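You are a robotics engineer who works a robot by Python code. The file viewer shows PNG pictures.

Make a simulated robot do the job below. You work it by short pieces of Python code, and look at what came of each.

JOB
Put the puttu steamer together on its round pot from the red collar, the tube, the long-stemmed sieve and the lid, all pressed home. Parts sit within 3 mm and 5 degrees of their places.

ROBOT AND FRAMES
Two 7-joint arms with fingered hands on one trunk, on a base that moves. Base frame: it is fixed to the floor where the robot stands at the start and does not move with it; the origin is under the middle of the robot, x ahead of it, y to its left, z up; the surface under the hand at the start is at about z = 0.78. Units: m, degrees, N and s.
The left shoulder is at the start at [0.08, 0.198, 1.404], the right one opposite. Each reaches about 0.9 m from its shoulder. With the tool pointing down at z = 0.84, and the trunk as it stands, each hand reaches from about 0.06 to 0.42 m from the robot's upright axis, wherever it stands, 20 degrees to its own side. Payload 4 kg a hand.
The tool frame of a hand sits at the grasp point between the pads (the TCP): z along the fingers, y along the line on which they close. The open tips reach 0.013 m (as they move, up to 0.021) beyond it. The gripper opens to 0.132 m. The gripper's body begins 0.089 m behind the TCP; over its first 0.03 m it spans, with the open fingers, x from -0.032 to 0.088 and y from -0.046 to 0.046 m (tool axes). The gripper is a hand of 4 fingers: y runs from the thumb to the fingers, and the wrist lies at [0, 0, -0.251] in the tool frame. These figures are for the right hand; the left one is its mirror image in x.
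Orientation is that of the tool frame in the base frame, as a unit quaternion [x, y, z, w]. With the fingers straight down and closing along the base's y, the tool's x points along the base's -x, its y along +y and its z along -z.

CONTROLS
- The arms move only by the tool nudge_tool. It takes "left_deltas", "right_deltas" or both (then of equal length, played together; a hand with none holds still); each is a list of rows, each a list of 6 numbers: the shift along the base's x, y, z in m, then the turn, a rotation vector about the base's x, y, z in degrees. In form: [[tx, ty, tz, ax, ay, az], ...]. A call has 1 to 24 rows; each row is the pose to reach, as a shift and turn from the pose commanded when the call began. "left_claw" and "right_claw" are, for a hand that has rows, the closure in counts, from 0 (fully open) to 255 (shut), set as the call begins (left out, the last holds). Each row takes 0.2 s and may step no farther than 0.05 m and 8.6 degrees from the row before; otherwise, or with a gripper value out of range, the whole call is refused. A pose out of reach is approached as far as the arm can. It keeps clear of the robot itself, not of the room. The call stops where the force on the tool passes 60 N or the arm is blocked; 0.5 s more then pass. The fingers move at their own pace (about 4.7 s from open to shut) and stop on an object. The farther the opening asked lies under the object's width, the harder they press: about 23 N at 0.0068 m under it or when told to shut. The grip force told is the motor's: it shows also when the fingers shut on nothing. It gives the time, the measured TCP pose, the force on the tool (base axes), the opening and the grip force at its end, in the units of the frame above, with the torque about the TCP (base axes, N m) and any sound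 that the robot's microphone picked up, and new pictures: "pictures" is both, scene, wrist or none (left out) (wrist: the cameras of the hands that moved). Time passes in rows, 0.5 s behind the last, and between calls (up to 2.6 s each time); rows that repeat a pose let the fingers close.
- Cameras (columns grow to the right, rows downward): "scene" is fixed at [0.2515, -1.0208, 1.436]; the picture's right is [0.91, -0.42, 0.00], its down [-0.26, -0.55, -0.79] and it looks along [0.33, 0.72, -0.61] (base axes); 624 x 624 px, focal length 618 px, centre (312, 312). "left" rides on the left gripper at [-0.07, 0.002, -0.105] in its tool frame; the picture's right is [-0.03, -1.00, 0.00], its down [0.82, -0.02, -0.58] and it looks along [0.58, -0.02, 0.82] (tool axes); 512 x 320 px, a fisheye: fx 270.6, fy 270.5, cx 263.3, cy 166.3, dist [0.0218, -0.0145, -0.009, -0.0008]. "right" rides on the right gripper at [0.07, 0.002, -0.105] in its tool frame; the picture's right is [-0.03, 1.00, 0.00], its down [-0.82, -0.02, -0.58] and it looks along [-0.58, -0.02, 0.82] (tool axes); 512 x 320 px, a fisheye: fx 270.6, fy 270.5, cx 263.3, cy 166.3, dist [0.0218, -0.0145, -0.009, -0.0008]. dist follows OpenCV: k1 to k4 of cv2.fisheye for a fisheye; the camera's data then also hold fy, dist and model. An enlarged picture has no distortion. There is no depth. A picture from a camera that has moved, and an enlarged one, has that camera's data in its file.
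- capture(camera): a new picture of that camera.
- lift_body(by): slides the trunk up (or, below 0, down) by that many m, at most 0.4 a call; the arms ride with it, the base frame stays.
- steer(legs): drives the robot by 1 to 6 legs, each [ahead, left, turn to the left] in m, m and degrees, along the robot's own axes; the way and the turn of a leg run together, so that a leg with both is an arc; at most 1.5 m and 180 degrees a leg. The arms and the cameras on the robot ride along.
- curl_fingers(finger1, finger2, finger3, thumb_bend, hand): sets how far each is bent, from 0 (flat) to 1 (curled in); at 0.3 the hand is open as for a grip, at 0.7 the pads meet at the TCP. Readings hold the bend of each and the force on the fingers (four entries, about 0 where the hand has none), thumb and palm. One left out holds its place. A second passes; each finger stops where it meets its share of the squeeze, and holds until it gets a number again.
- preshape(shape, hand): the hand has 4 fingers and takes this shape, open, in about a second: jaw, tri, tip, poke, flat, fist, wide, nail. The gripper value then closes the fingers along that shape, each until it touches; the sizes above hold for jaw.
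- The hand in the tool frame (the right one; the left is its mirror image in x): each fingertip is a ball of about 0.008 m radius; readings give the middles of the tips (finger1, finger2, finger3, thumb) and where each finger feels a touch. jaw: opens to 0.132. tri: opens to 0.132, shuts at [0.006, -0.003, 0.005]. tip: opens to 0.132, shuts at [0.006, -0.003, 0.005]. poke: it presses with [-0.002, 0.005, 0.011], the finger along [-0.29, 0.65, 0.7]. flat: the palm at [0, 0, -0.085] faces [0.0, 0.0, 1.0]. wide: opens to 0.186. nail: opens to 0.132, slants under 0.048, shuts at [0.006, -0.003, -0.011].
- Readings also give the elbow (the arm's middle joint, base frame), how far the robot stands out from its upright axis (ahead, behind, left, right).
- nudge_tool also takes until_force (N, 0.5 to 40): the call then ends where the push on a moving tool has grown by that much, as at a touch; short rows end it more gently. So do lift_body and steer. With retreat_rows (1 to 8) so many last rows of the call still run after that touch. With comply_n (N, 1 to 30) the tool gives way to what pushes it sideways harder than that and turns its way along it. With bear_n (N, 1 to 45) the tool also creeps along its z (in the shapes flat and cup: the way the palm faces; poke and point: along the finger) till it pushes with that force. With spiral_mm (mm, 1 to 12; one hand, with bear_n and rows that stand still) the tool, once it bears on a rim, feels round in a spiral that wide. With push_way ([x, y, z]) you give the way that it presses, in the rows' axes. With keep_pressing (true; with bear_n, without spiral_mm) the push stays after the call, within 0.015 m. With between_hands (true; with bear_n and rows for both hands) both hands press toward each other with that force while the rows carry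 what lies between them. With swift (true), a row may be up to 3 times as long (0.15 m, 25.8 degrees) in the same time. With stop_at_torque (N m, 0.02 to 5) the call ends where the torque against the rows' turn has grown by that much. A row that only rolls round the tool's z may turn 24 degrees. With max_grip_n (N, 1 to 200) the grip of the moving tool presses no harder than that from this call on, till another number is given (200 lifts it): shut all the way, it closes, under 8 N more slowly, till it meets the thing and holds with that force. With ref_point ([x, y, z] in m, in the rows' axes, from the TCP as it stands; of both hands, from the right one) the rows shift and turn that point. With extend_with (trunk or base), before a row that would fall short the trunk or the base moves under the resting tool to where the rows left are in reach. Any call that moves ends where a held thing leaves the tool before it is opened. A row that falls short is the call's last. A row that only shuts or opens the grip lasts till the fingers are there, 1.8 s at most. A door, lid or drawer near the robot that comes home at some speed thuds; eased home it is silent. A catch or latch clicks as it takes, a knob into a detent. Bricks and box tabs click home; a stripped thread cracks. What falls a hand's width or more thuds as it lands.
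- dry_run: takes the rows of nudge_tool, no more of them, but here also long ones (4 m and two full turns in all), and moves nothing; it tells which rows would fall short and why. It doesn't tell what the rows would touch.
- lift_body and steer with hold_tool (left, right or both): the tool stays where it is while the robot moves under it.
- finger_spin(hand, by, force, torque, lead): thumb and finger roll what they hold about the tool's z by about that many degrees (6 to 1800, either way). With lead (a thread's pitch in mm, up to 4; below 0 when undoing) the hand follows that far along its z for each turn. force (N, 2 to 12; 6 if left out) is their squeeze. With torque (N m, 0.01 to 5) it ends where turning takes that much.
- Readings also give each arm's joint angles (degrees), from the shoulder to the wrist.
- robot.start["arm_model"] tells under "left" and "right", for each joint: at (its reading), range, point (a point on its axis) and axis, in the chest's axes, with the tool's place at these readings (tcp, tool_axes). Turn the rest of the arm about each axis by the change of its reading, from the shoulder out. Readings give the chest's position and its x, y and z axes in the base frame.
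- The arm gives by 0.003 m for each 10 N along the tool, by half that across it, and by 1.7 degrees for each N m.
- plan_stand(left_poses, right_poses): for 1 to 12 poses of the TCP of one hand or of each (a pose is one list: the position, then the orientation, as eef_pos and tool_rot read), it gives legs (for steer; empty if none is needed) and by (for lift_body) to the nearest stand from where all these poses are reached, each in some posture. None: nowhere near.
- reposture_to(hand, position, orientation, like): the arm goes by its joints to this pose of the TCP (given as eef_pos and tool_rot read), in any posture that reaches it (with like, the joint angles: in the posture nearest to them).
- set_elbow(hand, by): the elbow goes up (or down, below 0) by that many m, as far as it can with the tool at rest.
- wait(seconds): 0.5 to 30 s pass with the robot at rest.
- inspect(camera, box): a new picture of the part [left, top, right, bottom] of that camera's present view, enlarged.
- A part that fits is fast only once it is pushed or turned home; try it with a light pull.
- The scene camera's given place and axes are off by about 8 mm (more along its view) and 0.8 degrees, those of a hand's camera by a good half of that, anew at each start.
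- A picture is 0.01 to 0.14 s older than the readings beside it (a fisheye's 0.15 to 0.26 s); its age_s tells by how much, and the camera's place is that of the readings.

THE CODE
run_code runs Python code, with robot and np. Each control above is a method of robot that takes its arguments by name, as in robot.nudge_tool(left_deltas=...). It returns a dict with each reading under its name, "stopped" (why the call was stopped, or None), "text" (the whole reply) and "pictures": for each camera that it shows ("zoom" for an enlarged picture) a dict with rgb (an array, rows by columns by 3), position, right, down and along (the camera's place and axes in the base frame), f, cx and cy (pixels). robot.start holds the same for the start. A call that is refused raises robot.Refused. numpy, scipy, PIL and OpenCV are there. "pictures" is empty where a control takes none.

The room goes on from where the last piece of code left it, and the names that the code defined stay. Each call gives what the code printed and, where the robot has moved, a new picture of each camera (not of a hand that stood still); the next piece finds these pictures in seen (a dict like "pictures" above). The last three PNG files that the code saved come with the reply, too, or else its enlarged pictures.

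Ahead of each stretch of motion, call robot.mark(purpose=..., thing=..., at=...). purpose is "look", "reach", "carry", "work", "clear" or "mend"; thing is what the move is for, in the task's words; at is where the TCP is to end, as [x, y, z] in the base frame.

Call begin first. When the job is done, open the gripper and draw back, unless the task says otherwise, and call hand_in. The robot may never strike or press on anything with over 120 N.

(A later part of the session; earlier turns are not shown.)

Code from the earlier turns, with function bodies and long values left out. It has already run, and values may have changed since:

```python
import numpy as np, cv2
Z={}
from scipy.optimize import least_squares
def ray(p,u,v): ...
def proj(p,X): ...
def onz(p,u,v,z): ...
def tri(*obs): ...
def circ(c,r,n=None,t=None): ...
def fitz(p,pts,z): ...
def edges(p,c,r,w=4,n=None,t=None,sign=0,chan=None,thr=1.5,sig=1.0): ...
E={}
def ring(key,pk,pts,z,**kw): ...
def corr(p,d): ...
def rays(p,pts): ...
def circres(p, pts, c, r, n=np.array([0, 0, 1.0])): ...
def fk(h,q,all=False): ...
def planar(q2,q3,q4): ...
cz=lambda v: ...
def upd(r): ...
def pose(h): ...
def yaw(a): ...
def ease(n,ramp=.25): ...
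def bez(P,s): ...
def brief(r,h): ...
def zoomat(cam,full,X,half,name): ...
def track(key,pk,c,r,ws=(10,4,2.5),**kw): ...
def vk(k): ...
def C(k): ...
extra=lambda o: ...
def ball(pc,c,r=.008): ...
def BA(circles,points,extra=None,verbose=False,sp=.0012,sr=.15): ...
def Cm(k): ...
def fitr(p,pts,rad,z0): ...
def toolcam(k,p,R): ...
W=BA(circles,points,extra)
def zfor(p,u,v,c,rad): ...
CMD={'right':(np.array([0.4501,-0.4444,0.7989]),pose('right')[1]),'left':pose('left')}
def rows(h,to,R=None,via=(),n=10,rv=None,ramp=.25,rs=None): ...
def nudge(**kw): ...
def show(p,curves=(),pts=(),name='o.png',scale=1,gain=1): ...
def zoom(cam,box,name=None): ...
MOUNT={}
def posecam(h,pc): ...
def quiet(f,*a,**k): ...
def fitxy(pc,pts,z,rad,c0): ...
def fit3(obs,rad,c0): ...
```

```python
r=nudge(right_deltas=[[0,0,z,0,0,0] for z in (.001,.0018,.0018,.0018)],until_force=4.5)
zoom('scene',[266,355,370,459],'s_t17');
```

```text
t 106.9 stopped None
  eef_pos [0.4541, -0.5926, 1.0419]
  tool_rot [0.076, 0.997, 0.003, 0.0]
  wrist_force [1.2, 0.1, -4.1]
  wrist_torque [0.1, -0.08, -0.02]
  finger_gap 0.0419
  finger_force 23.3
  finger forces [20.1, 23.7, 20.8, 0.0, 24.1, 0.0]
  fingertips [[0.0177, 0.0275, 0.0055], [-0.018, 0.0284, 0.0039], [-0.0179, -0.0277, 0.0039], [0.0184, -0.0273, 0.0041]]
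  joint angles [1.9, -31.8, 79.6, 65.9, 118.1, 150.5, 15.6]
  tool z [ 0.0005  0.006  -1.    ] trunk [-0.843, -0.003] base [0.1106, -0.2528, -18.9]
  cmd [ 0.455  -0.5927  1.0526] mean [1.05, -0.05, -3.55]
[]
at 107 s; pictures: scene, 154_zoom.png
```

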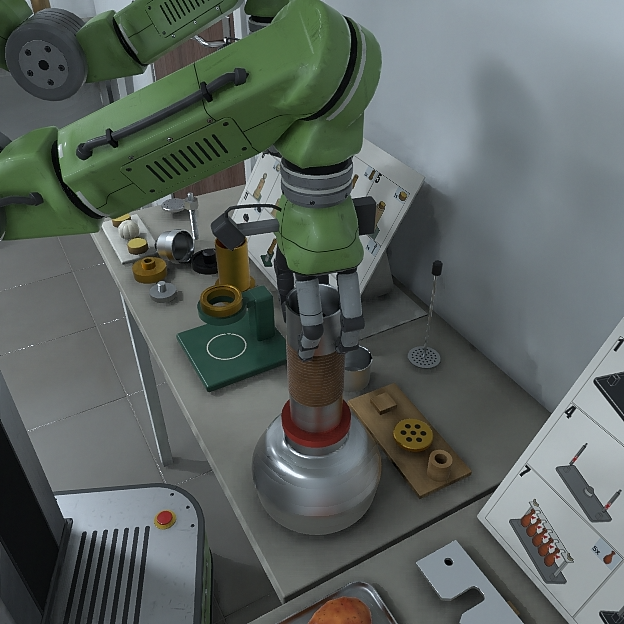

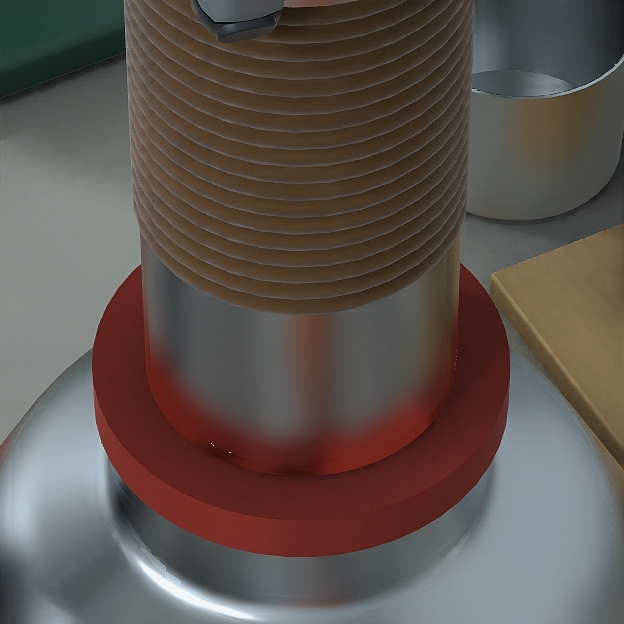

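```python
robot.mark(purpose='clear',thing='tube',at=[0.22,-0.68,0.98])
r=nudge(right_deltas=[[0,0,-.0015,0,0,0]]*5,right_claw=100)
CMD['right']=pose('right')
robot.mark(purpose='reach',thing='sieve',at=[0.711,-0.446,0.955])
r=upd(robot.preshape(shape='tip',hand='left'));brief(r,'left');print(r['left_bend'],r['chest position']);CMD['left']=pose('left')
for z in (1.085,1.095,1.105):
    print(z,robot.dry_run(right_deltas=quiet(rows,'right',[0.455,-0.593,z],None,n=5))['text'].split('\n')[0][:200])
```

```text
t 108.7 stopped None
  eef_pos [0.4544, -0.5928, 1.0416]
  tool_rot [0.075, 0.997, 0.002, -0.001]
  wrist_force [-0.7, 0.4, 0.3]
  wrist_torque [0.0, -0.01, -0.01]
  finger_gap 0.0785
  finger_force 0.1
  finger forces [0.1, 0.1, 0.0, 0.0, 0.1, 0.0]
  fingertips [[0.0181, 0.048, 0.0051], [-0.0179, 0.0473, 0.0052], [-0.0179, -0.0479, 0.0046], [0.019, -0.0481, 0.0058]]
  joint angles [1.8, -31.5, 79.5, 65.7, 118.0, 150.4, 15.7]
  tool z [-0.0017  0.0041 -1.    ] trunk [-0.843, -0.003] base [0.1106, -0.2528, -18.9]
  cmd [ 0.455  -0.5927  1.0511] mean [0.31, -0.34, 0.02]
[]
t 109.6 stopped None
  eef_pos [0.5673, -0.2195, 1.0629]
  tool_rot [0.871, -0.491, 0.001, -0.002]
  wrist_force [0.3, -0.3, -0.4]
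  wrist_torque [-0.01, 0.02, -0.02]
  finger_gap 0.132
  finger_force 0.0
  finger forces [0.0, 0.0, 0.0, 0.0, 0.1, 0.0]
  fingertips [[-0.0179, 0.0714, 0.0076], [0.0178, 0.0741, 0.0054], [0.0177, -0.0734, 0.0063], [-0.0177, -0.074, 0.0062]]
  joint angles [-2.9, -33.3, 78.5, 73.3, 104.6, 165.0, -22.2]
  tool z [ 0.0037  0.0025 -1.    ] trunk [-0.843, -0.003] base [0.1106, -0.2528, -18.9]
[0.31, 0.28, 0.3, 0.31] [0.1126, -0.2542, 1.4337]
1.085 every row is in reach
1.095 every row is in reach
1.105 every row is in reach
at 110 s; pictures: scene, right, left
```

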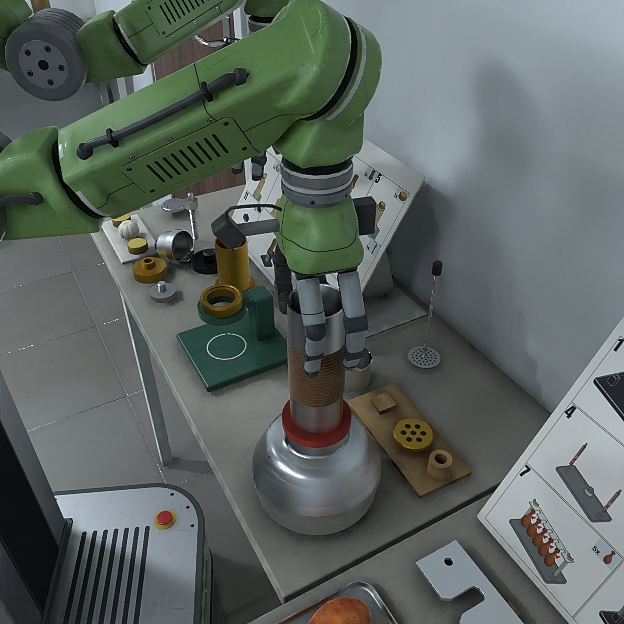

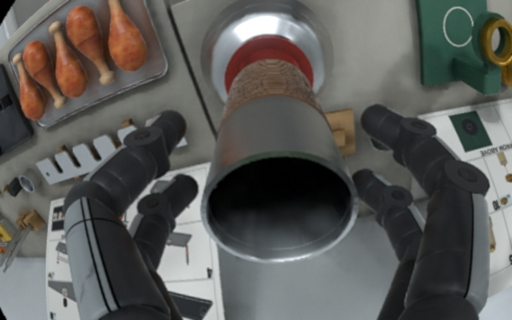

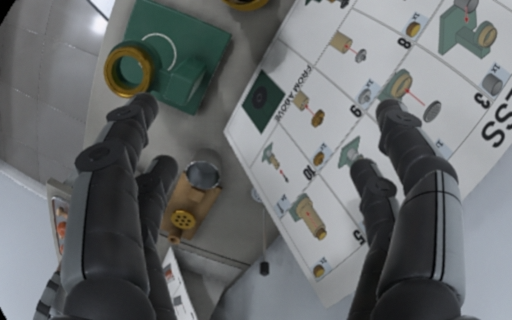

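```python
Z['l_6']=seen['left']
print('board corner',tri((C('s_0'),424,178),(C('l_6'),326,307)),'sieve knob',tri((C('s_sknob'),318,134),(C('l_6'),264.5,274)))
print('wall',onz(C('s_sdisc'),400,108,.78),onz(C('s_sdisc'),620,297,.78),onz(C('s_tbot'),620,337,.78))
RR=rows('right',[0.23,-0.70,1.00],yaw(-50),via=[[0.455,-0.593,1.13],[0.455,-0.593,1.12],[0.47,-0.62,1.11],[0.40,-0.76,1.11],[0.30,-0.76,1.06]],n=18)
print((np.array(RR)[:,:3]+CMD['right'][0]).T)
LR=rows('left',[0.69,-0.455,1.07],yaw(135),via=[[0.60,-0.40,1.09]],n=18)
print(robot.dry_run(right_deltas=RR,left_deltas=LR)['text'])
```

```text
board corner (array([ 0.7328, -0.3599,  1.0422]), [0.0008, 0.0008]) sieve knob (array([ 0.7097, -0.4468,  0.9589]), [0.0009, 0.0009])
wall [ 0.7931 -0.3741  0.78  ] [ 0.8004 -0.4653  0.78  ] [ 0.81   -0.6146  0.78  ]
max step 0.0288 3.07
[[ 0.4544  0.4545  0.4546  0.455   0.4519  0.4406  0.4254  0.4073  0.3866  0.3637  0.3392  0.314   0.2891  0.2663  0.2495  0.2384  0.2321  0.23  ]
 [-0.5928 -0.5928 -0.593  -0.5948 -0.6123 -0.6386 -0.6626 -0.6839 -0.7023 -0.7168 -0.7265 -0.7308 -0.7293 -0.7226 -0.7141 -0.7067 -0.7017 -0.7   ]
 [ 1.0448  1.0544  1.0704  1.0927  1.1112  1.1104  1.1056  1.0991  1.0911  1.0814  1.07    1.057   1.0426  1.0278  1.0157  1.007   1.0018  1.    ]]
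max step 0.0203 1.02
right hand would fall short: row 5, 13, 15, 16, 17, 18 (row 5: joint 3, 6 at its end (1 is at the shoulder); short by 0.005 m and 1.0 degrees; another posture of the arm reaches the last pose; with extend_with the robot looks for a place from which the rows are in reach)
left fingertips at the last pose, as now bent (base frame): [[0.626, -0.493, 1.062], [0.648, -0.522, 1.063], [0.754, -0.416, 1.062], [0.729, -0.391, 1.063]]
right fingertips at the last pose, as now bent (base frame): [[0.255, -0.656, 0.995], [0.278, -0.684, 0.995], [0.205, -0.745, 0.995], [0.181, -0.716, 0.995]]
at 110 s; pictures: scene
```

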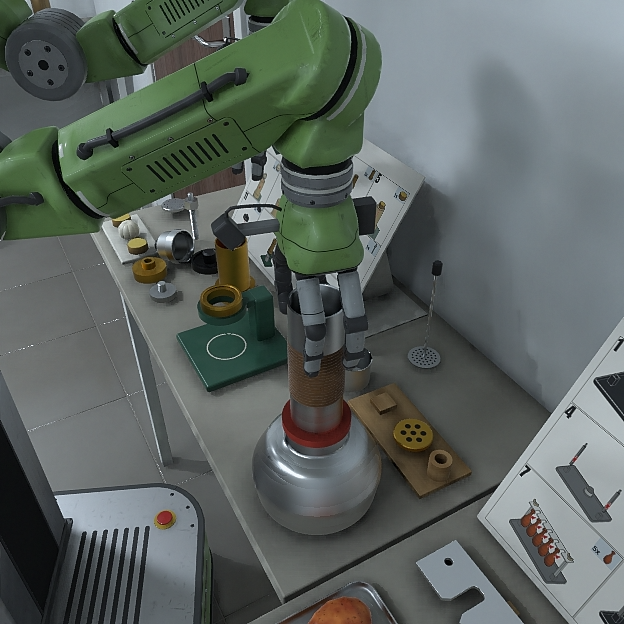

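```python
RR=rows('right',[0.21,-0.77,1.02],yaw(-55),via=[[0.455,-0.593,1.12],[0.455,-0.593,1.115],[0.49,-0.62,1.105],[0.42,-0.76,1.10],[0.31,-0.79,1.06]],n=18)
print((np.array(RR)[:,:3]+CMD['right'][0]).T)
t=robot.dry_run(right_deltas=RR,left_deltas=LR)['text'];print(t)
if 'every row is in reach' in t:
    robot.mark(purpose='reach',thing='sieve',at=[0.7235,-0.459,0.955])
    r=nudge(right_deltas=RR,left_deltas=LR,left_claw=180);print(r['left_bend'])
```

```text
max step 0.0304 3.44
[[ 0.4544  0.4545  0.4549  0.4567  0.4558  0.4457  0.4308  0.4124  0.3913  0.3678  0.3425  0.3156  0.2877  0.2601  0.2381  0.2224  0.2131  0.21  ]
 [-0.5928 -0.5928 -0.5932 -0.5972 -0.6228 -0.6513 -0.6773 -0.7007 -0.7215 -0.7393 -0.7538 -0.7646 -0.7715 -0.7743 -0.7738 -0.7721 -0.7706 -0.77  ]
 [ 1.045   1.0551  1.072   1.0951  1.1056  1.1029  1.0978  1.0918  1.085   1.0773  1.0689  1.0597  1.0497  1.0395  1.0311  1.0249  1.0212  1.02  ]]
every row is in reach
left fingertips at the last pose, as now bent (base frame): [[0.626, -0.493, 1.062], [0.648, -0.522, 1.063], [0.754, -0.416, 1.062], [0.729, -0.391, 1.063]]
right fingertips at the last pose, as now bent (base frame): [[0.239, -0.728, 1.015], [0.259, -0.758, 1.015], [0.181, -0.812, 1.015], [0.16, -0.782, 1.015]]
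t 114.3 stopped None
  eef_pos [0.6883, -0.454, 1.0689]
  tool_rot [0.922, -0.386, 0.002, 0.0]
  wrist_force [-0.2, 0.3, -0.5]
  wrist_torque [0.0, 0.0, 0.02]
  finger_gap 0.0379
  finger_force 0.1
  finger forces [0.1, 0.0, 0.0, 0.0, 0.1, 0.1]
  fingertips [[-0.0178, 0.0264, 0.0054], [0.018, 0.027, 0.0042], [0.0181, -0.027, 0.0047], [-0.0181, -0.0265, 0.0044]]
  joint angles [-20.5, 32.0, 41.0, 32.5, 130.9, 133.1, 35.2]
  tool z [ 0.0037 -0.0015 -1.    ] trunk [-0.843, -0.003] base [0.1106, -0.2528, -18.9]
  cmd [ 0.69  -0.455  1.07 ] mean None
t 114.3 stopped None
  eef_pos [0.2106, -0.7695, 1.0205]
  tool_rot [0.463, 0.886, -0.001, -0.002]
  wrist_force [0.1, -0.5, -0.5]
  wrist_torque [-0.01, 0.0, 0.01]
  finger_gap 0.0786
  finger_force 0.1
  finger forces [0.0, 0.1, 0.0, 0.0, 0.1, 0.0]
  fingertips [[0.0181, 0.048, 0.0051], [-0.0179, 0.0476, 0.0048], [-0.0179, -0.0479, 0.0046], [0.019, -0.0481, 0.0058]]
  joint angles [54.4, -41.7, 78.3, 75.1, 121.3, 145.8, 13.1]
  tool z [-0.0045  0.0001 -1.    ] trunk [-0.843, -0.003] base [0.1106, -0.2528, -18.9]
  cmd [ 0.21 -0.77  1.02] mean None
[]
[0.59, 0.58, 0.58, 0.59]
at 114 s; pictures: scene, right, left
```

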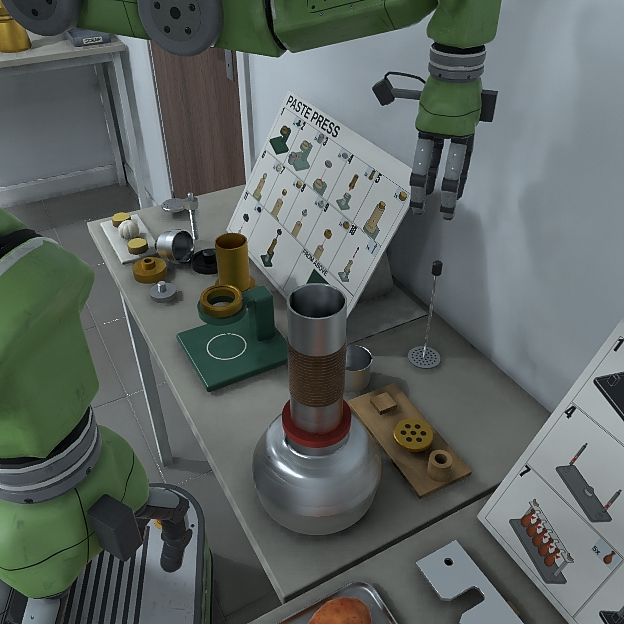

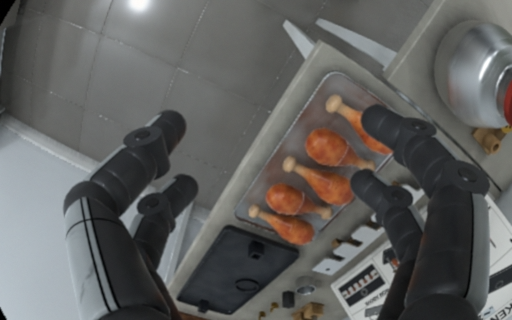

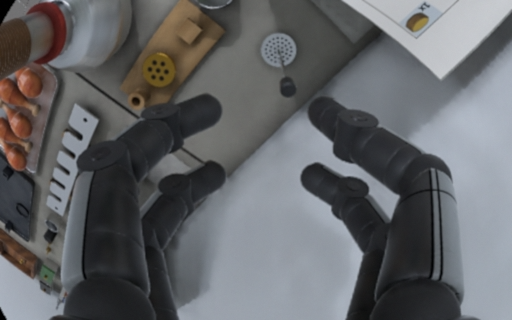

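```python
Z['l_7']=seen['left']
zoom('scene',[266,250,370,354],'s_t18')
tc_,tr_=track('ttop_s18','s_t18',np.array([0.4572,-0.592,1.0748]),.029,ws=(10,4,2.5),thr=1.5)
ti_,tri_=track('ttop_in_s18','s_t18',tc_,.0269,ws=(4,2.5),sign=1,thr=3)
print(fitr(C('s_t18'),E['ttop_s18'][1],.029,1.07))
show(C('s_t18'),[circ(tc_,tr_),circ(ti_,tri_)],(),'a.png',1.3)
zoom('left',[240,22,324,106],'l_s7')
show(C('l_s7'),[circ(W['sd'][:3],W['sd'][3]),circ(W['sknob'],.005)],(),'b.png',1.5)
print(posecam('left',Z['l_s7'])[0])
print(robot.dry_run(left_deltas=rows('left',[0.7235,-0.459,0.956],None,via=[[0.7235,-0.459,1.03]],n=9))['text'])
```

```text
ttop_s18 [ 0.4579 -0.5913  1.0748] dia 0.0559 res 0.00013 117
ttop_in_s18 [ 0.4571 -0.5923  1.0748] dia 0.0537 res 6e-05 126
[ 0.4655 -0.575   1.0612]
[ 0.686  -0.4544  1.0668]
max step 0.018 0.0
every row is in reach
left fingertips at the last pose, as now bent (base frame): [[0.691, -0.466, 0.95], [0.716, -0.492, 0.95], [0.754, -0.453, 0.95], [0.729, -0.428, 0.95]]
at 114 s; pictures: scene, a.png, b.png
```

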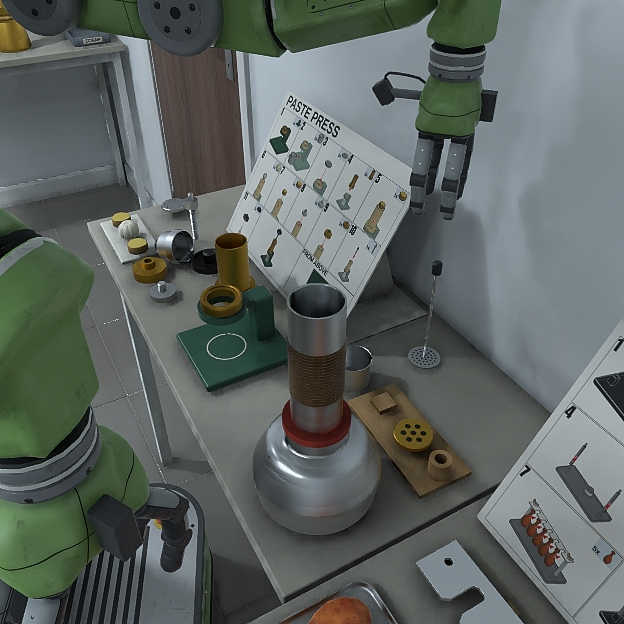

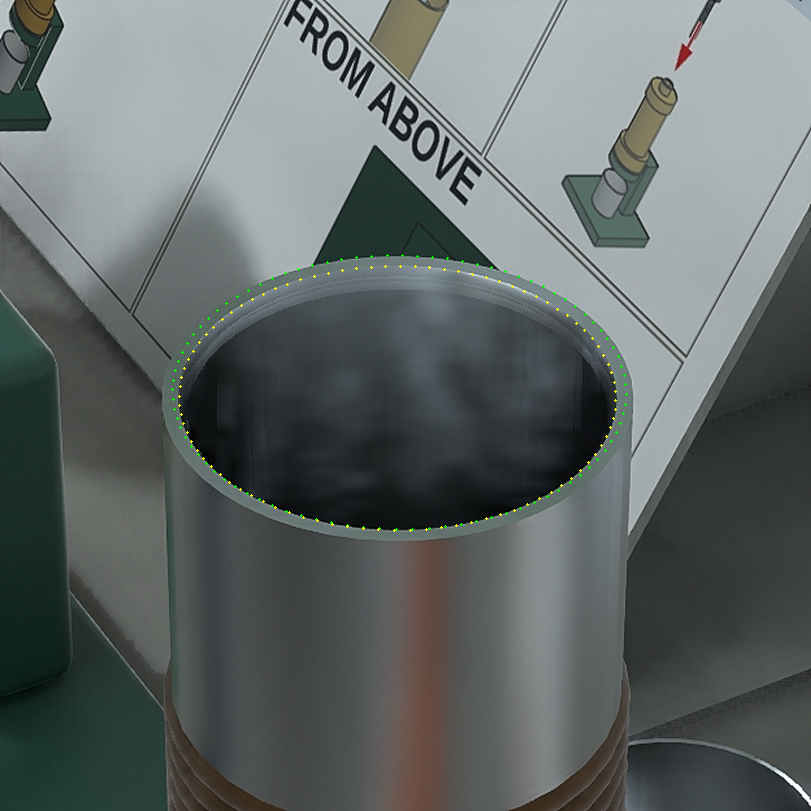

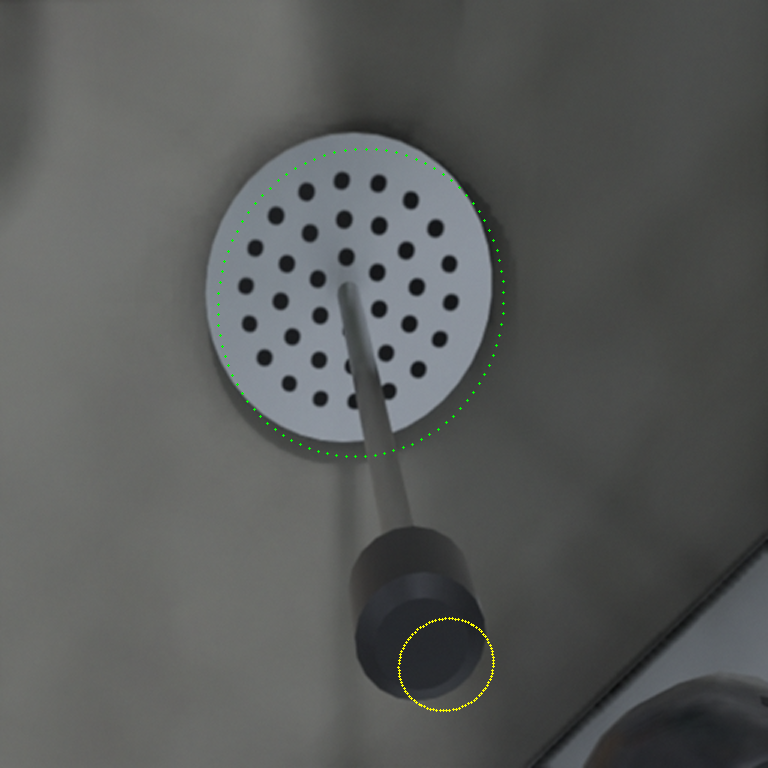

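```python
MOUNT['left']=(np.array([-0.0693,0.0019,-0.1054]),MOUNT['left'][1])
k=onz(C('l_s7'),422/1.5,644/1.5,0.959);print('knob',k)
sd,_=track('sd_l7','l_s7',np.r_[k[:2],.7832],.025,ws=(10,4,2.5),sign=-1,thr=1)
print(posecam('left',Z['l_s7'])[0])
tgt=np.r_[k[:2]+yaw(135).apply([.018,0,0])[:2],0.957];print(tgt)
CMD['left']=(np.array([0.6885,-0.4542,1.069]),yaw(135))
r=nudge(left_deltas=rows('left',tgt,None,via=[[tgt[0],tgt[1],1.03]],n=10,ramp=.4))
zoom('left',[190,15,350,175],'l_s8');print(posecam('left',Z['l_s8'])[0]);zoom('scene',[385,220,489,324],'s_s8');
```

```text
knob [ 0.7072 -0.4468  0.959 ]
sd_l7 [ 0.7074 -0.4463  0.7832] dia 0.0499 res 0.0 175
[ 0.6876 -0.4552  1.0681]
[ 0.7199 -0.4595  0.957 ]
max step 0.0198 0.0
t 116.5 stopped None
  eef_pos [0.7211, -0.4607, 0.9568]
  tool_rot [0.922, -0.386, 0.001, 0.0]
  wrist_force [0.0, -0.2, 0.3]
  wrist_torque [-0.02, 0.02, -0.01]
  finger_gap 0.0379
  finger_force 0.0
  finger forces [0.0, 0.0, 0.0, 0.0, 0.0, 0.0]
  fingertips [[-0.0178, 0.0264, 0.0054], [0.018, 0.027, 0.0042], [0.0181, -0.027, 0.0047], [-0.0181, -0.0265, 0.0044]]
  joint angles [-19.0, 50.0, 9.3, 26.3, 147.8, 102.9, 50.7]
  tool z [ 0.0018 -0.0008 -1.    ] trunk [-0.843, -0.003] base [0.1106, -0.2528, -18.9]
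  cmd [ 0.7199 -0.4595  0.957 ] mean None
[]
[ 0.7194 -0.4605  0.9549]
at 117 s; pictures: scene, left, 172_zoom.png, 173_zoom.png
```

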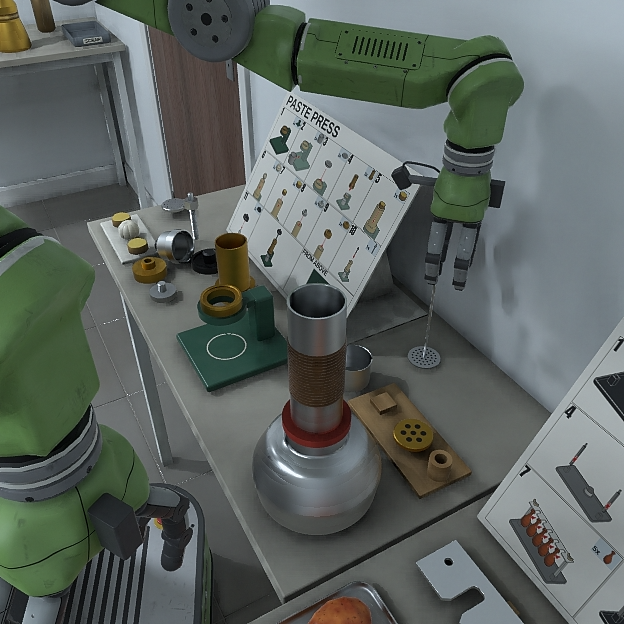

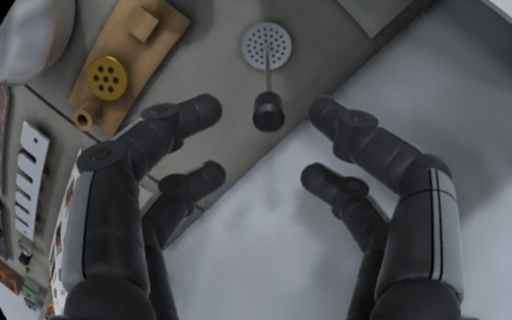

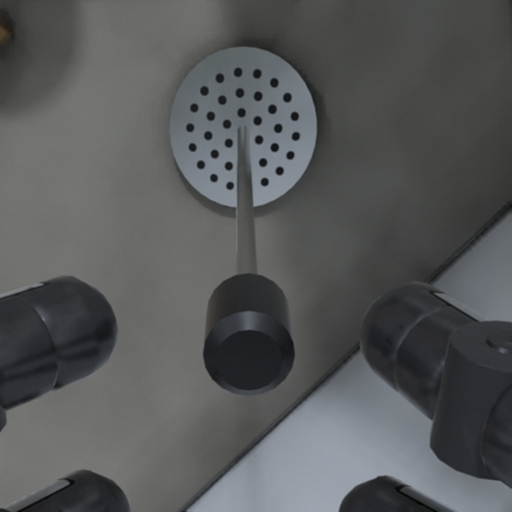

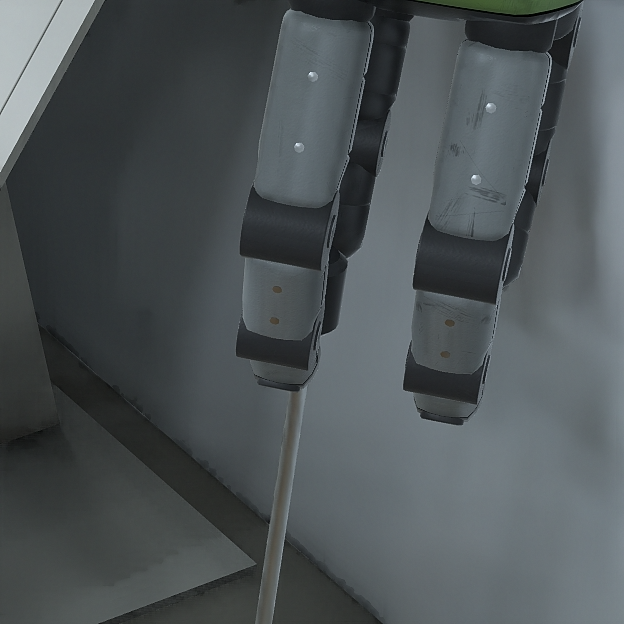

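```python
zoom('left',[190,15,350,175],'l_s9')
p,R=posecam('left',Z['l_s8']);tcm=toolcam('l_s8',p,R)
def ballc(pc,pts,rad):
    d=rays(pc,pts);d/=np.linalg.norm(d,axis=1)[:,None];m=d.mean(0)
    o=least_squares(lambda x:np.linalg.norm(np.cross(d,x-pc['position']),axis=1)-rad,pc['position']+m*.12,x_scale=.01);return o.x
kw=onz(Cm('l_s8'),249,360,0.959);print('knob top',R.inv().apply(kw-p))
sd,_=track('sd_l8','l_s8',np.r_[kw[:2],.7832],.025,ws=(10,4,2.5),sign=-1,thr=1);print('disc',R.inv().apply(sd-p))
for nm,(u,v) in (('f1',(68,328)),('th',(410,331))):
    o,d=ray(tcm,u,v);print(nm,o+d*(.005-o[2])/d[2])
kb=np.r_[kw[:2],p[2]-.005];print('axis at ball height px',proj(Cm('l_s8'),kb))
print(posecam('left',Z['l_s9'])[0],p)
show(Cm('l_s8'),[ball(Cm('l_s8'),p+R.apply(t)) for t in ([-.018,.0267,.005],[-.018,-.0267,.005])]+[circ(kb,.007)],(),'a.png',1.5)
show(Cm('l_s9'),[],(),'b.png',1)
```

```text
knob top [-0.0186 -0.0011 -0.0042]
sd_l8 [ 0.708  -0.4471  0.7832] dia 0.0496 res 0.0 173
disc [-0.018  -0.0011  0.1716]
f1 [-0.019  0.027  0.005]
th [-0.0197 -0.0262  0.005 ]
axis at ball height px [[248.2874 334.1361]]
[ 0.7194 -0.4605  0.9549] [ 0.7194 -0.4605  0.9549]
at 117 s; pictures: a.png, b.png
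```

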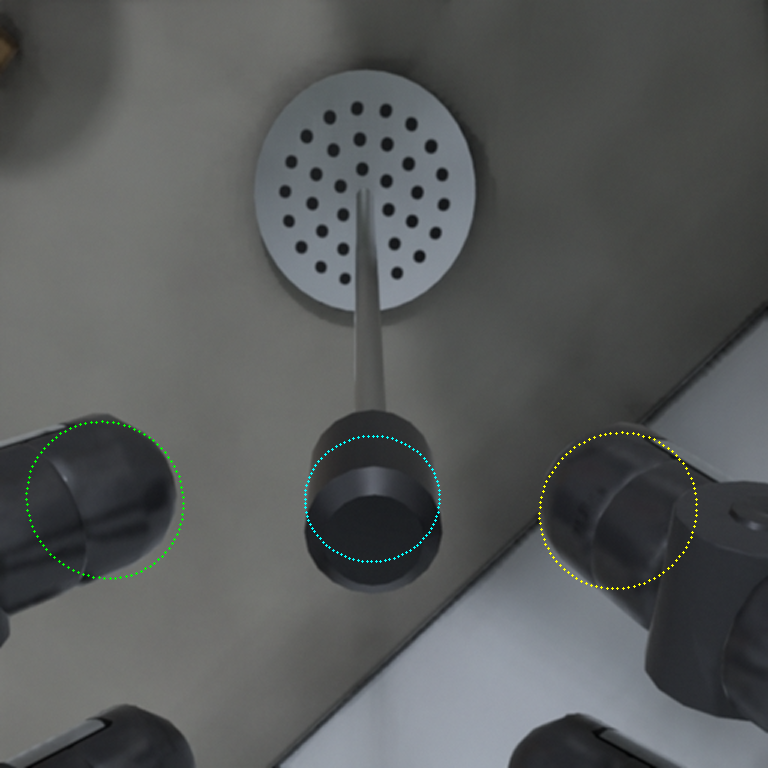

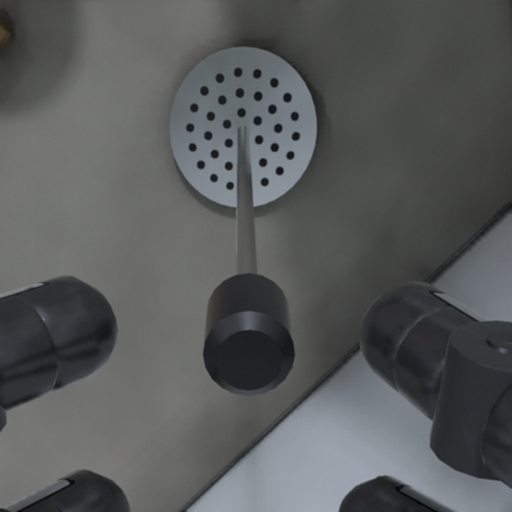

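```python
r=nudge(left_deltas=[[0]*6],left_claw=255,max_grip_n=15);print(r.get('left_touch'))
zoom('left',[190,15,350,175],'l_s10');zoom('scene',[375,300,479,404],'s_s10')
p,R=posecam('left',Z['l_s10']);print(p)
sd,_=track('sd_l10','l_s10',sd,.025,ws=(10,4,2.5),sign=-1,thr=1);SDT=R.inv().apply(sd-p);print('disc',SDT)
```

```text
t 118.8 stopped None
  eef_pos [0.721, -0.4607, 0.9569]
  tool_rot [0.922, -0.386, 0.002, 0.0]
  wrist_force [0.4, 0.4, -0.4]
  wrist_torque [-0.02, 0.0, 0.02]
  finger_gap 0.0058
  finger_force 15.1
  finger forces [12.6, 0.0, 0.0, 0.0, 12.7, 0.1]
  fingertips [[-0.0179, 0.0119, 0.0053], [0.0177, 0.0042, 0.0056], [0.0175, -0.0058, 0.0036], [-0.0182, -0.0117, 0.005]]
  joint angles [-19.0, 49.8, 9.4, 26.4, 147.8, 102.9, 50.7]
  tool z [ 0.0037 -0.0015 -1.    ] trunk [-0.843, -0.003] base [0.1106, -0.2528, -18.9]
  cmd [ 0.7199 -0.4595  0.957 ] mean [-0.15, -0.07, 0.15]
[]
[[-0.018, 0.0069, 0.0057], None, None, [-0.0182, -0.0067, 0.005]]
[ 0.7193 -0.4605  0.9549]
sd_l10 [ 0.7052 -0.4495  0.7832] dia 0.0502 res 1e-05 172
disc [-0.0183  0.0024  0.1717]
at 119 s; pictures: scene, left, 177_zoom.png, 178_zoom.png
```

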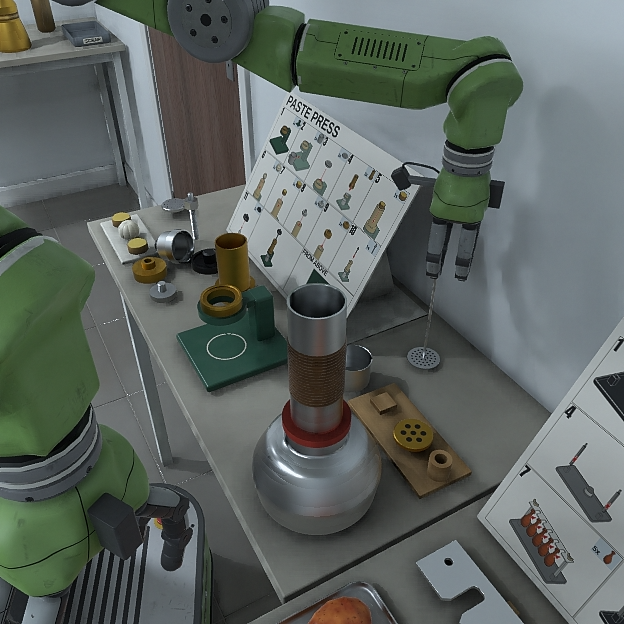

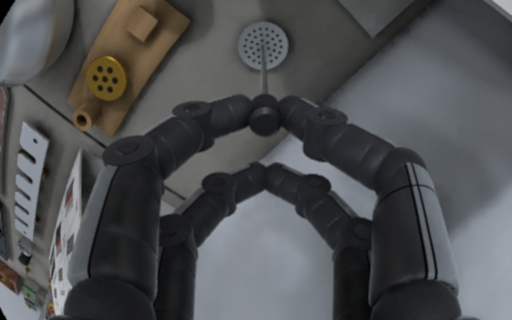

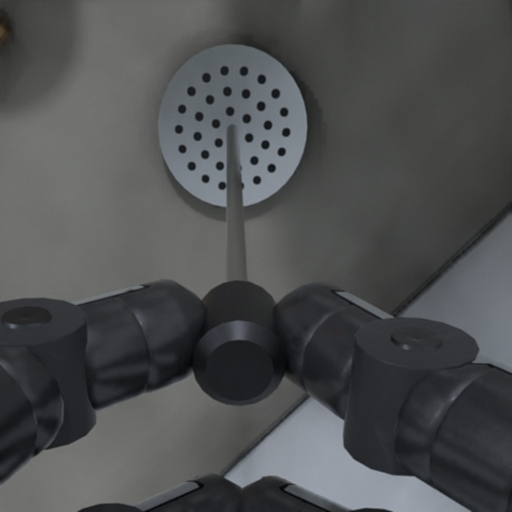

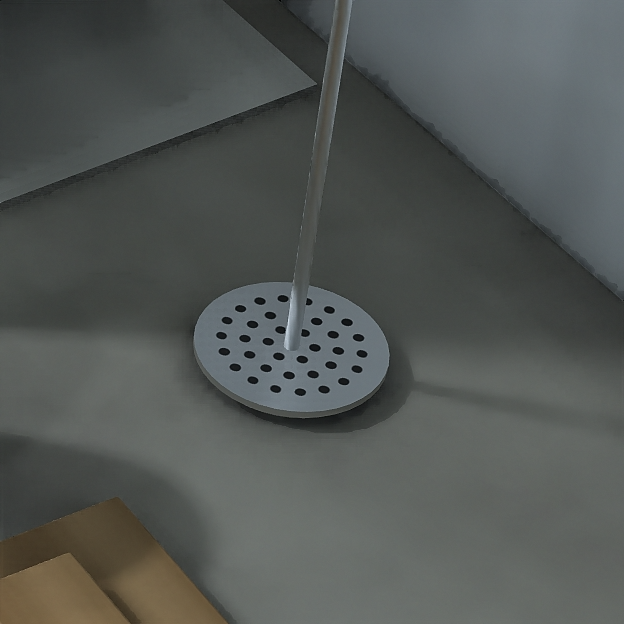

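```python
CMD['left']=(np.array([0.7205,-0.4603,0.957]),yaw(135))
LR=rows('left',[0.469,-0.6045,1.260],None,via=[[0.72,-0.46,1.18],[0.68,-0.52,1.275],[0.57,-0.585,1.275]],n=20)
print((np.array(LR)[:,:3]+CMD['left'][0]-[.0127,-.0127,.176]).T)
t=robot.dry_run(left_deltas=LR)['text'];print(t)
if 'every row is in reach' in t:
    robot.mark(purpose='carry',thing='sieve',at=[0.469,-0.6045,1.09])
    r=nudge(left_deltas=LR)
```

```text
max step 0.0339 0.0
[[ 0.7078  0.7077  0.7074  0.7067  0.7049  0.7017  0.6967  0.6894  0.679   0.6649  0.6463  0.6233  0.5967  0.5676  0.5368  0.5083  0.4858  0.4694  0.4596
   0.4563]
 [-0.4476 -0.4477 -0.448  -0.449  -0.4511 -0.455  -0.4605 -0.4681 -0.478  -0.4903 -0.5049 -0.521  -0.5373 -0.5529 -0.5669 -0.5777 -0.5848 -0.589  -0.5911
  -0.5918]
 [ 0.7844  0.7946  0.8115  0.8352  0.8656  0.8991  0.9322  0.9644  0.9951  1.0233  1.0475  1.0665  1.0795  1.087   1.0899  1.0896  1.0878  1.0858  1.0845
   1.084 ]]
every row is in reach
left fingertips at the last pose, as now bent (base frame): [[0.448, -0.601, 1.255], [0.479, -0.621, 1.255], [0.486, -0.614, 1.256], [0.465, -0.584, 1.255]]
t 123.3 stopped None
  eef_pos [0.4689, -0.605, 1.2596]
  tool_rot [0.923, -0.384, 0.0, 0.0]
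  wrist_force [0.0, 0.0, -0.2]
  wrist_torque [0.0, -0.01, -0.02]
  finger_gap 0.0058
  finger_force 15.1
  finger forces [12.7, 0.0, 0.0, 0.0, 12.8, 0.1]
  fingertips [[-0.0179, 0.0119, 0.0053], [0.0177, 0.0042, 0.0056], [0.0175, -0.0058, 0.0036], [-0.0182, -0.0117, 0.005]]
  joint angles [-47.9, 44.8, 63.5, 9.7, 106.7, 162.9, 38.5]
  tool z [ 0. -0. -1.] trunk [-0.843, -0.003] base [0.1106, -0.2528, -18.9]
  cmd [ 0.469  -0.6045  1.26  ] mean None
[]
at 123 s; pictures: scene, left
```

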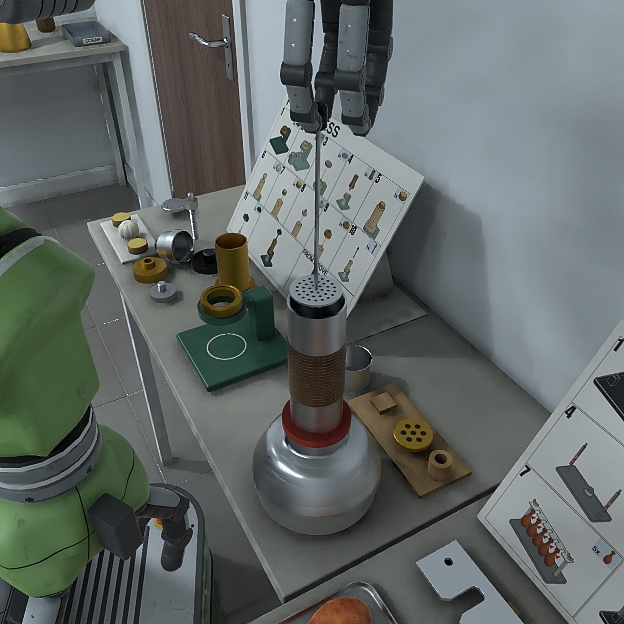

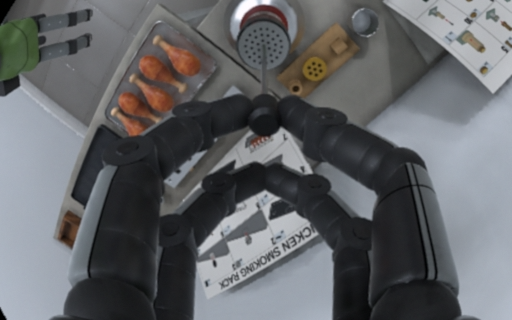

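```python
zoom('scene',[266,245,370,349],'s_s11');zoom('left',[223,3,303,83],'l_s11')
p,R=posecam('left',Z['l_s11']);c=p+R.apply(SDT);print(p,'disc by pose',c)
dl,rl=track('sd_l11','l_s11',c,.025,ws=(8,4,2.5),sign=-1,thr=1)
ds,rs_=track('sd_s11','s_s11',onz(C('s_0'),316.3,290,c[2]),.025,ws=(8,4,2.5),sign=-1,thr=2)
show(C('s_s11'),[circ(ds,rs_)],(),'a.png',1.3);show(C('l_s11'),[circ(dl,rl),circ([0.4571,-0.5923,1.0748],.029)],(),'b.png',1.6,gain=1.4)
```

```text
[ 0.4682 -0.6054  1.2594] disc by pose [ 0.4536 -0.5943  1.0877]
sd_l11 [ 0.454  -0.594   1.0877] dia 0.0502 res 4e-05 172
sd_s11 [ 0.4566 -0.5925  1.0877] dia 0.0518 res 0.00021 71
at 123 s; pictures: a.png, b.png
```

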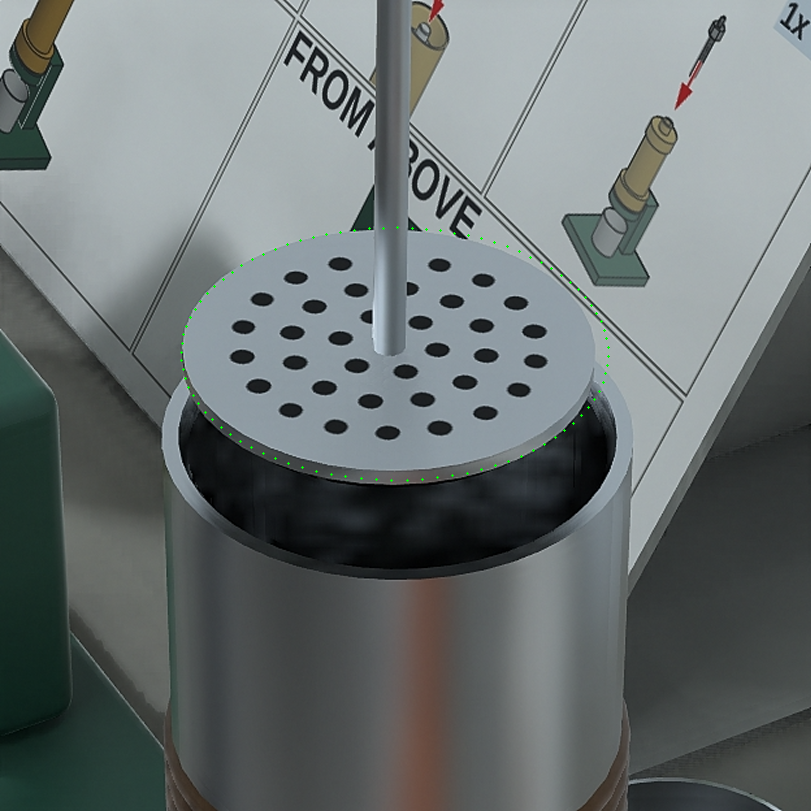

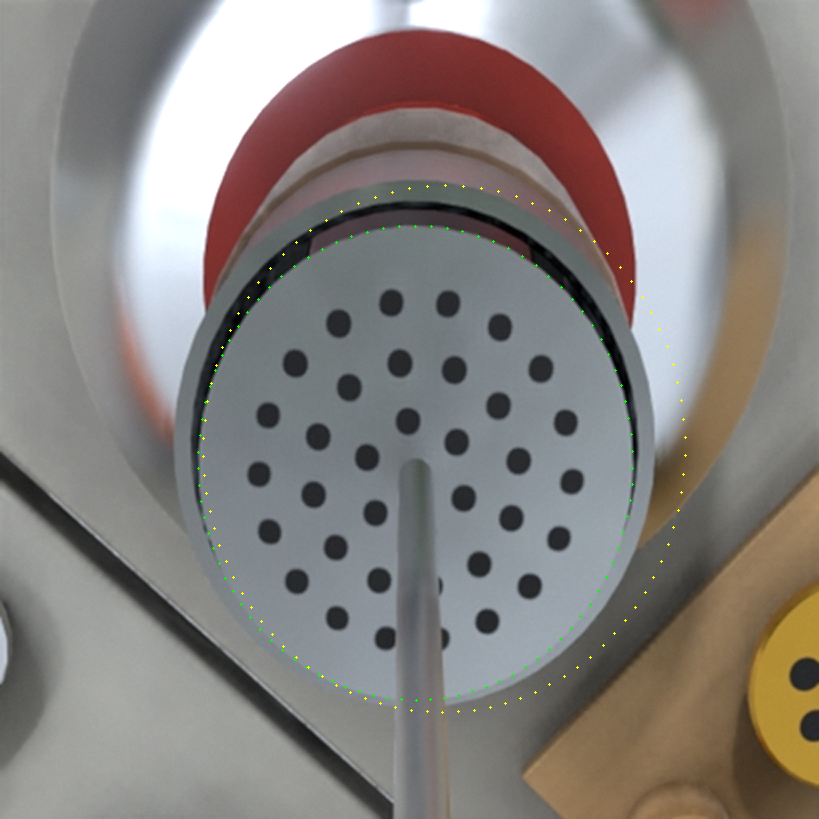

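```python
zs=np.r_[.002,.005,.009,.014,.02,np.linspace(.03,.175,17)]
LR=[[np.interp(z,[0,.004,.02,.15],[0,.0007,.0007,-.0008]),np.interp(z,[0,.004,.02,.15],[0,-.0007,-.0007,-.0016]),-z,0,0,0] for z in zs]
r=nudge(left_deltas=LR,until_force=3);print(r.get('left_touch'))
zoom('scene',[266,245,370,349],'s_s12');zoom('left',[180,20,350,190],'l_s12');
```

```text
t 131.0 stopped stopped in row 22 (left hand): the force on the tool changed by as much as was asked; the commanded pose now lies on the row's line, as far along as the tool got
  eef_pos [0.4692, -0.6068, 1.0937]
  tool_rot [0.923, -0.384, 0.0, 0.0]
  wrist_force [0.3, 0.0, 0.9]
  wrist_torque [0.01, 0.01, 0.0]
  finger_gap 0.0063
  finger_force 15.0
  finger forces [13.8, 0.1, 0.0, 0.1, 14.1, 0.1]
  fingertips [[-0.0183, 0.0118, 0.0042], [0.0177, 0.0042, 0.0056], [0.0175, -0.0058, 0.0036], [-0.0182, -0.0117, 0.005]]
  joint angles [-47.9, 29.4, 46.8, 32.8, 126.2, 139.8, 58.0]
  tool z [ 0. -0. -1.] trunk [-0.842, -0.002] base [0.1106, -0.2528, -18.9]
  cmd [ 0.4692 -0.6068  1.0937] mean None
["stopped in row 22 (left hand): the force on the tool changed by as much as was asked; the commanded pose now lies on the row's line, as far along as the tool got"]
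[[-0.0176, 0.0074, 0.0052], None, None, [-0.0195, -0.0073, 0.0045]]
at 131 s; pictures: scene, left, 186_zoom.png, 187_zoom.png
```

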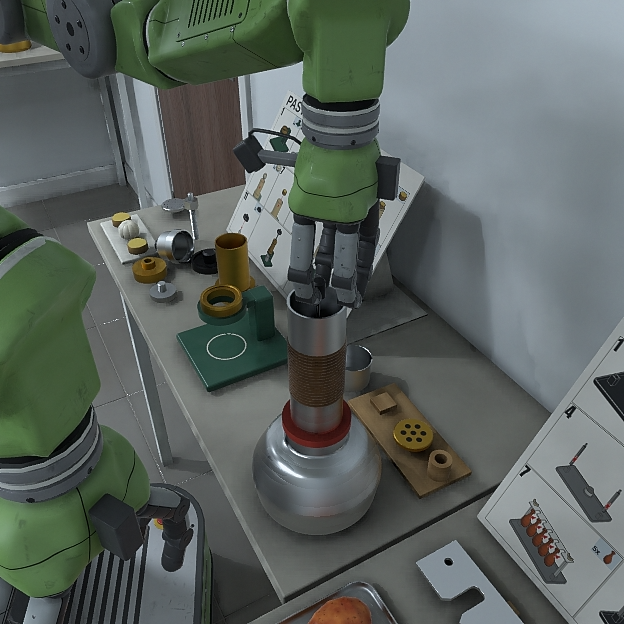

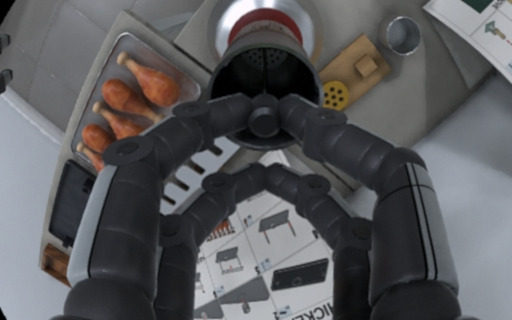

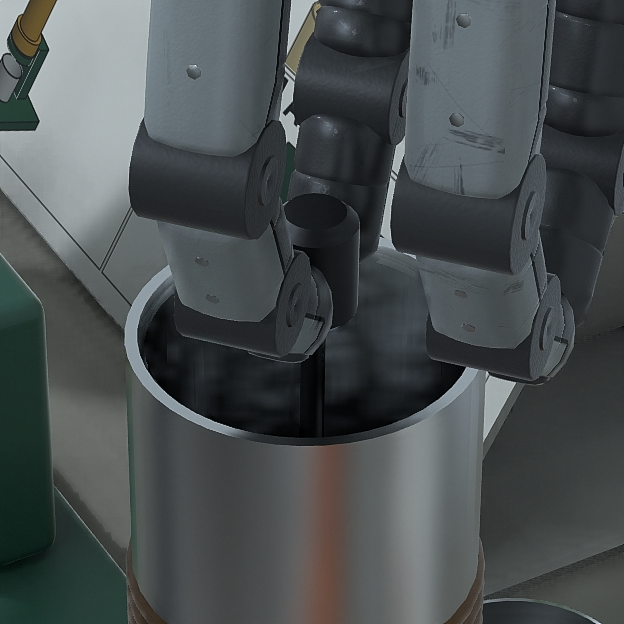

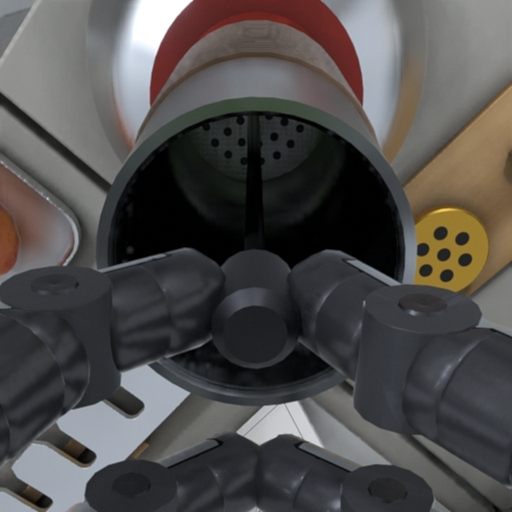

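```python
robot.mark(purpose='work',thing='sieve',at=[0.4685,-0.6068,1.092])
r=nudge(left_deltas=[[-.0007,0,0,0,0,0]]*6,bear_n=9);print(r.get('left_touch'))
zoom('scene',[266,245,370,349],'s_s13');
```

```text
t 132.4 stopped None
  eef_pos [0.4667, -0.6067, 1.0915]
  tool_rot [0.923, -0.385, 0.0, 0.001]
  wrist_force [-0.5, 0.5, 9.1]
  wrist_torque [0.11, 0.11, 0.02]
  finger_gap 0.0065
  finger_force 14.8
  finger forces [15.3, 0.0, 0.0, 0.1, 15.5, 0.1]
  fingertips [[-0.0183, 0.0118, 0.0042], [0.0177, 0.0042, 0.0056], [0.0175, -0.0058, 0.0036], [-0.0176, -0.0132, 0.0039]]
  joint angles [-47.9, 29.7, 45.9, 33.0, 126.7, 139.3, 58.4]
  tool z [-0.0008 -0.0018 -1.    ] trunk [-0.842, -0.002] base [0.1106, -0.2528, -18.9]
  cmd [ 0.4667 -0.6067  1.0915] mean [-0.11, 0.49, 8.19]
[]
[[-0.0183, 0.007, 0.004], None, None, [-0.0194, -0.0079, 0.0043]]
at 132 s; pictures: scene, 190_zoom.png
```

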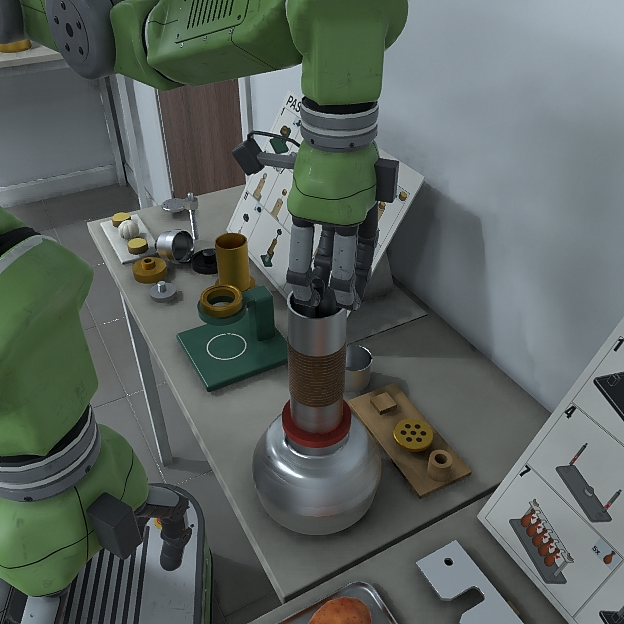

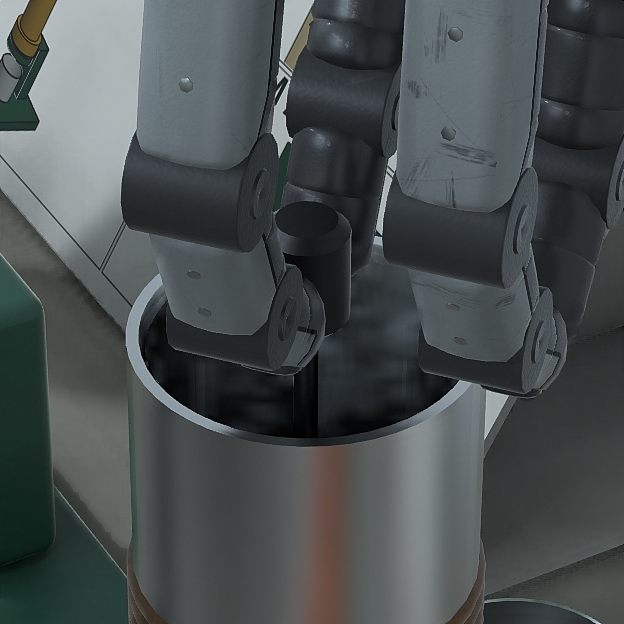

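```python
r=nudge(left_deltas=[[0]*6]*7,bear_n=16,max_grip_n=23,left_claw=255);print(r.get('left_touch'))
zoom('scene',[266,245,370,349],'s_s14');zoom('left',[230,25,300,95],'l_s14');show(Z['s_s14'],[],(),'a.png');show(Z['l_s14'],[],(),'b.png',1.4,gain=3)
```

```text
t 134.0 stopped None
  eef_pos [0.4678, -0.6074, 1.0903]
  tool_rot [0.923, -0.386, 0.0, 0.003]
  wrist_force [0.1, 1.5, 17.1]
  wrist_torque [0.21, 0.24, -0.02]
  finger_gap 0.0079
  finger_force 22.9
  finger forces [24.9, 0.0, 0.1, 0.0, 26.0, 0.0]
  fingertips [[-0.0183, 0.0118, 0.0042], [0.0179, 0.0029, 0.0045], [0.0175, -0.0058, 0.0036], [-0.018, -0.0111, 0.0039]]
  joint angles [-47.9, 30.1, 45.1, 33.2, 127.2, 138.8, 58.7]
  tool z [-0.0023 -0.0055 -1.    ] trunk [-0.842, -0.002] base [0.1106, -0.2528, -18.9]
  cmd [ 0.4678 -0.6074  1.0903] mean [-0.14, 1.29, 13.85]
[]
[[-0.0179, 0.0064, 0.004], None, None, [-0.0194, -0.0071, 0.004]]
at 134 s; pictures: scene, a.png, b.png
```

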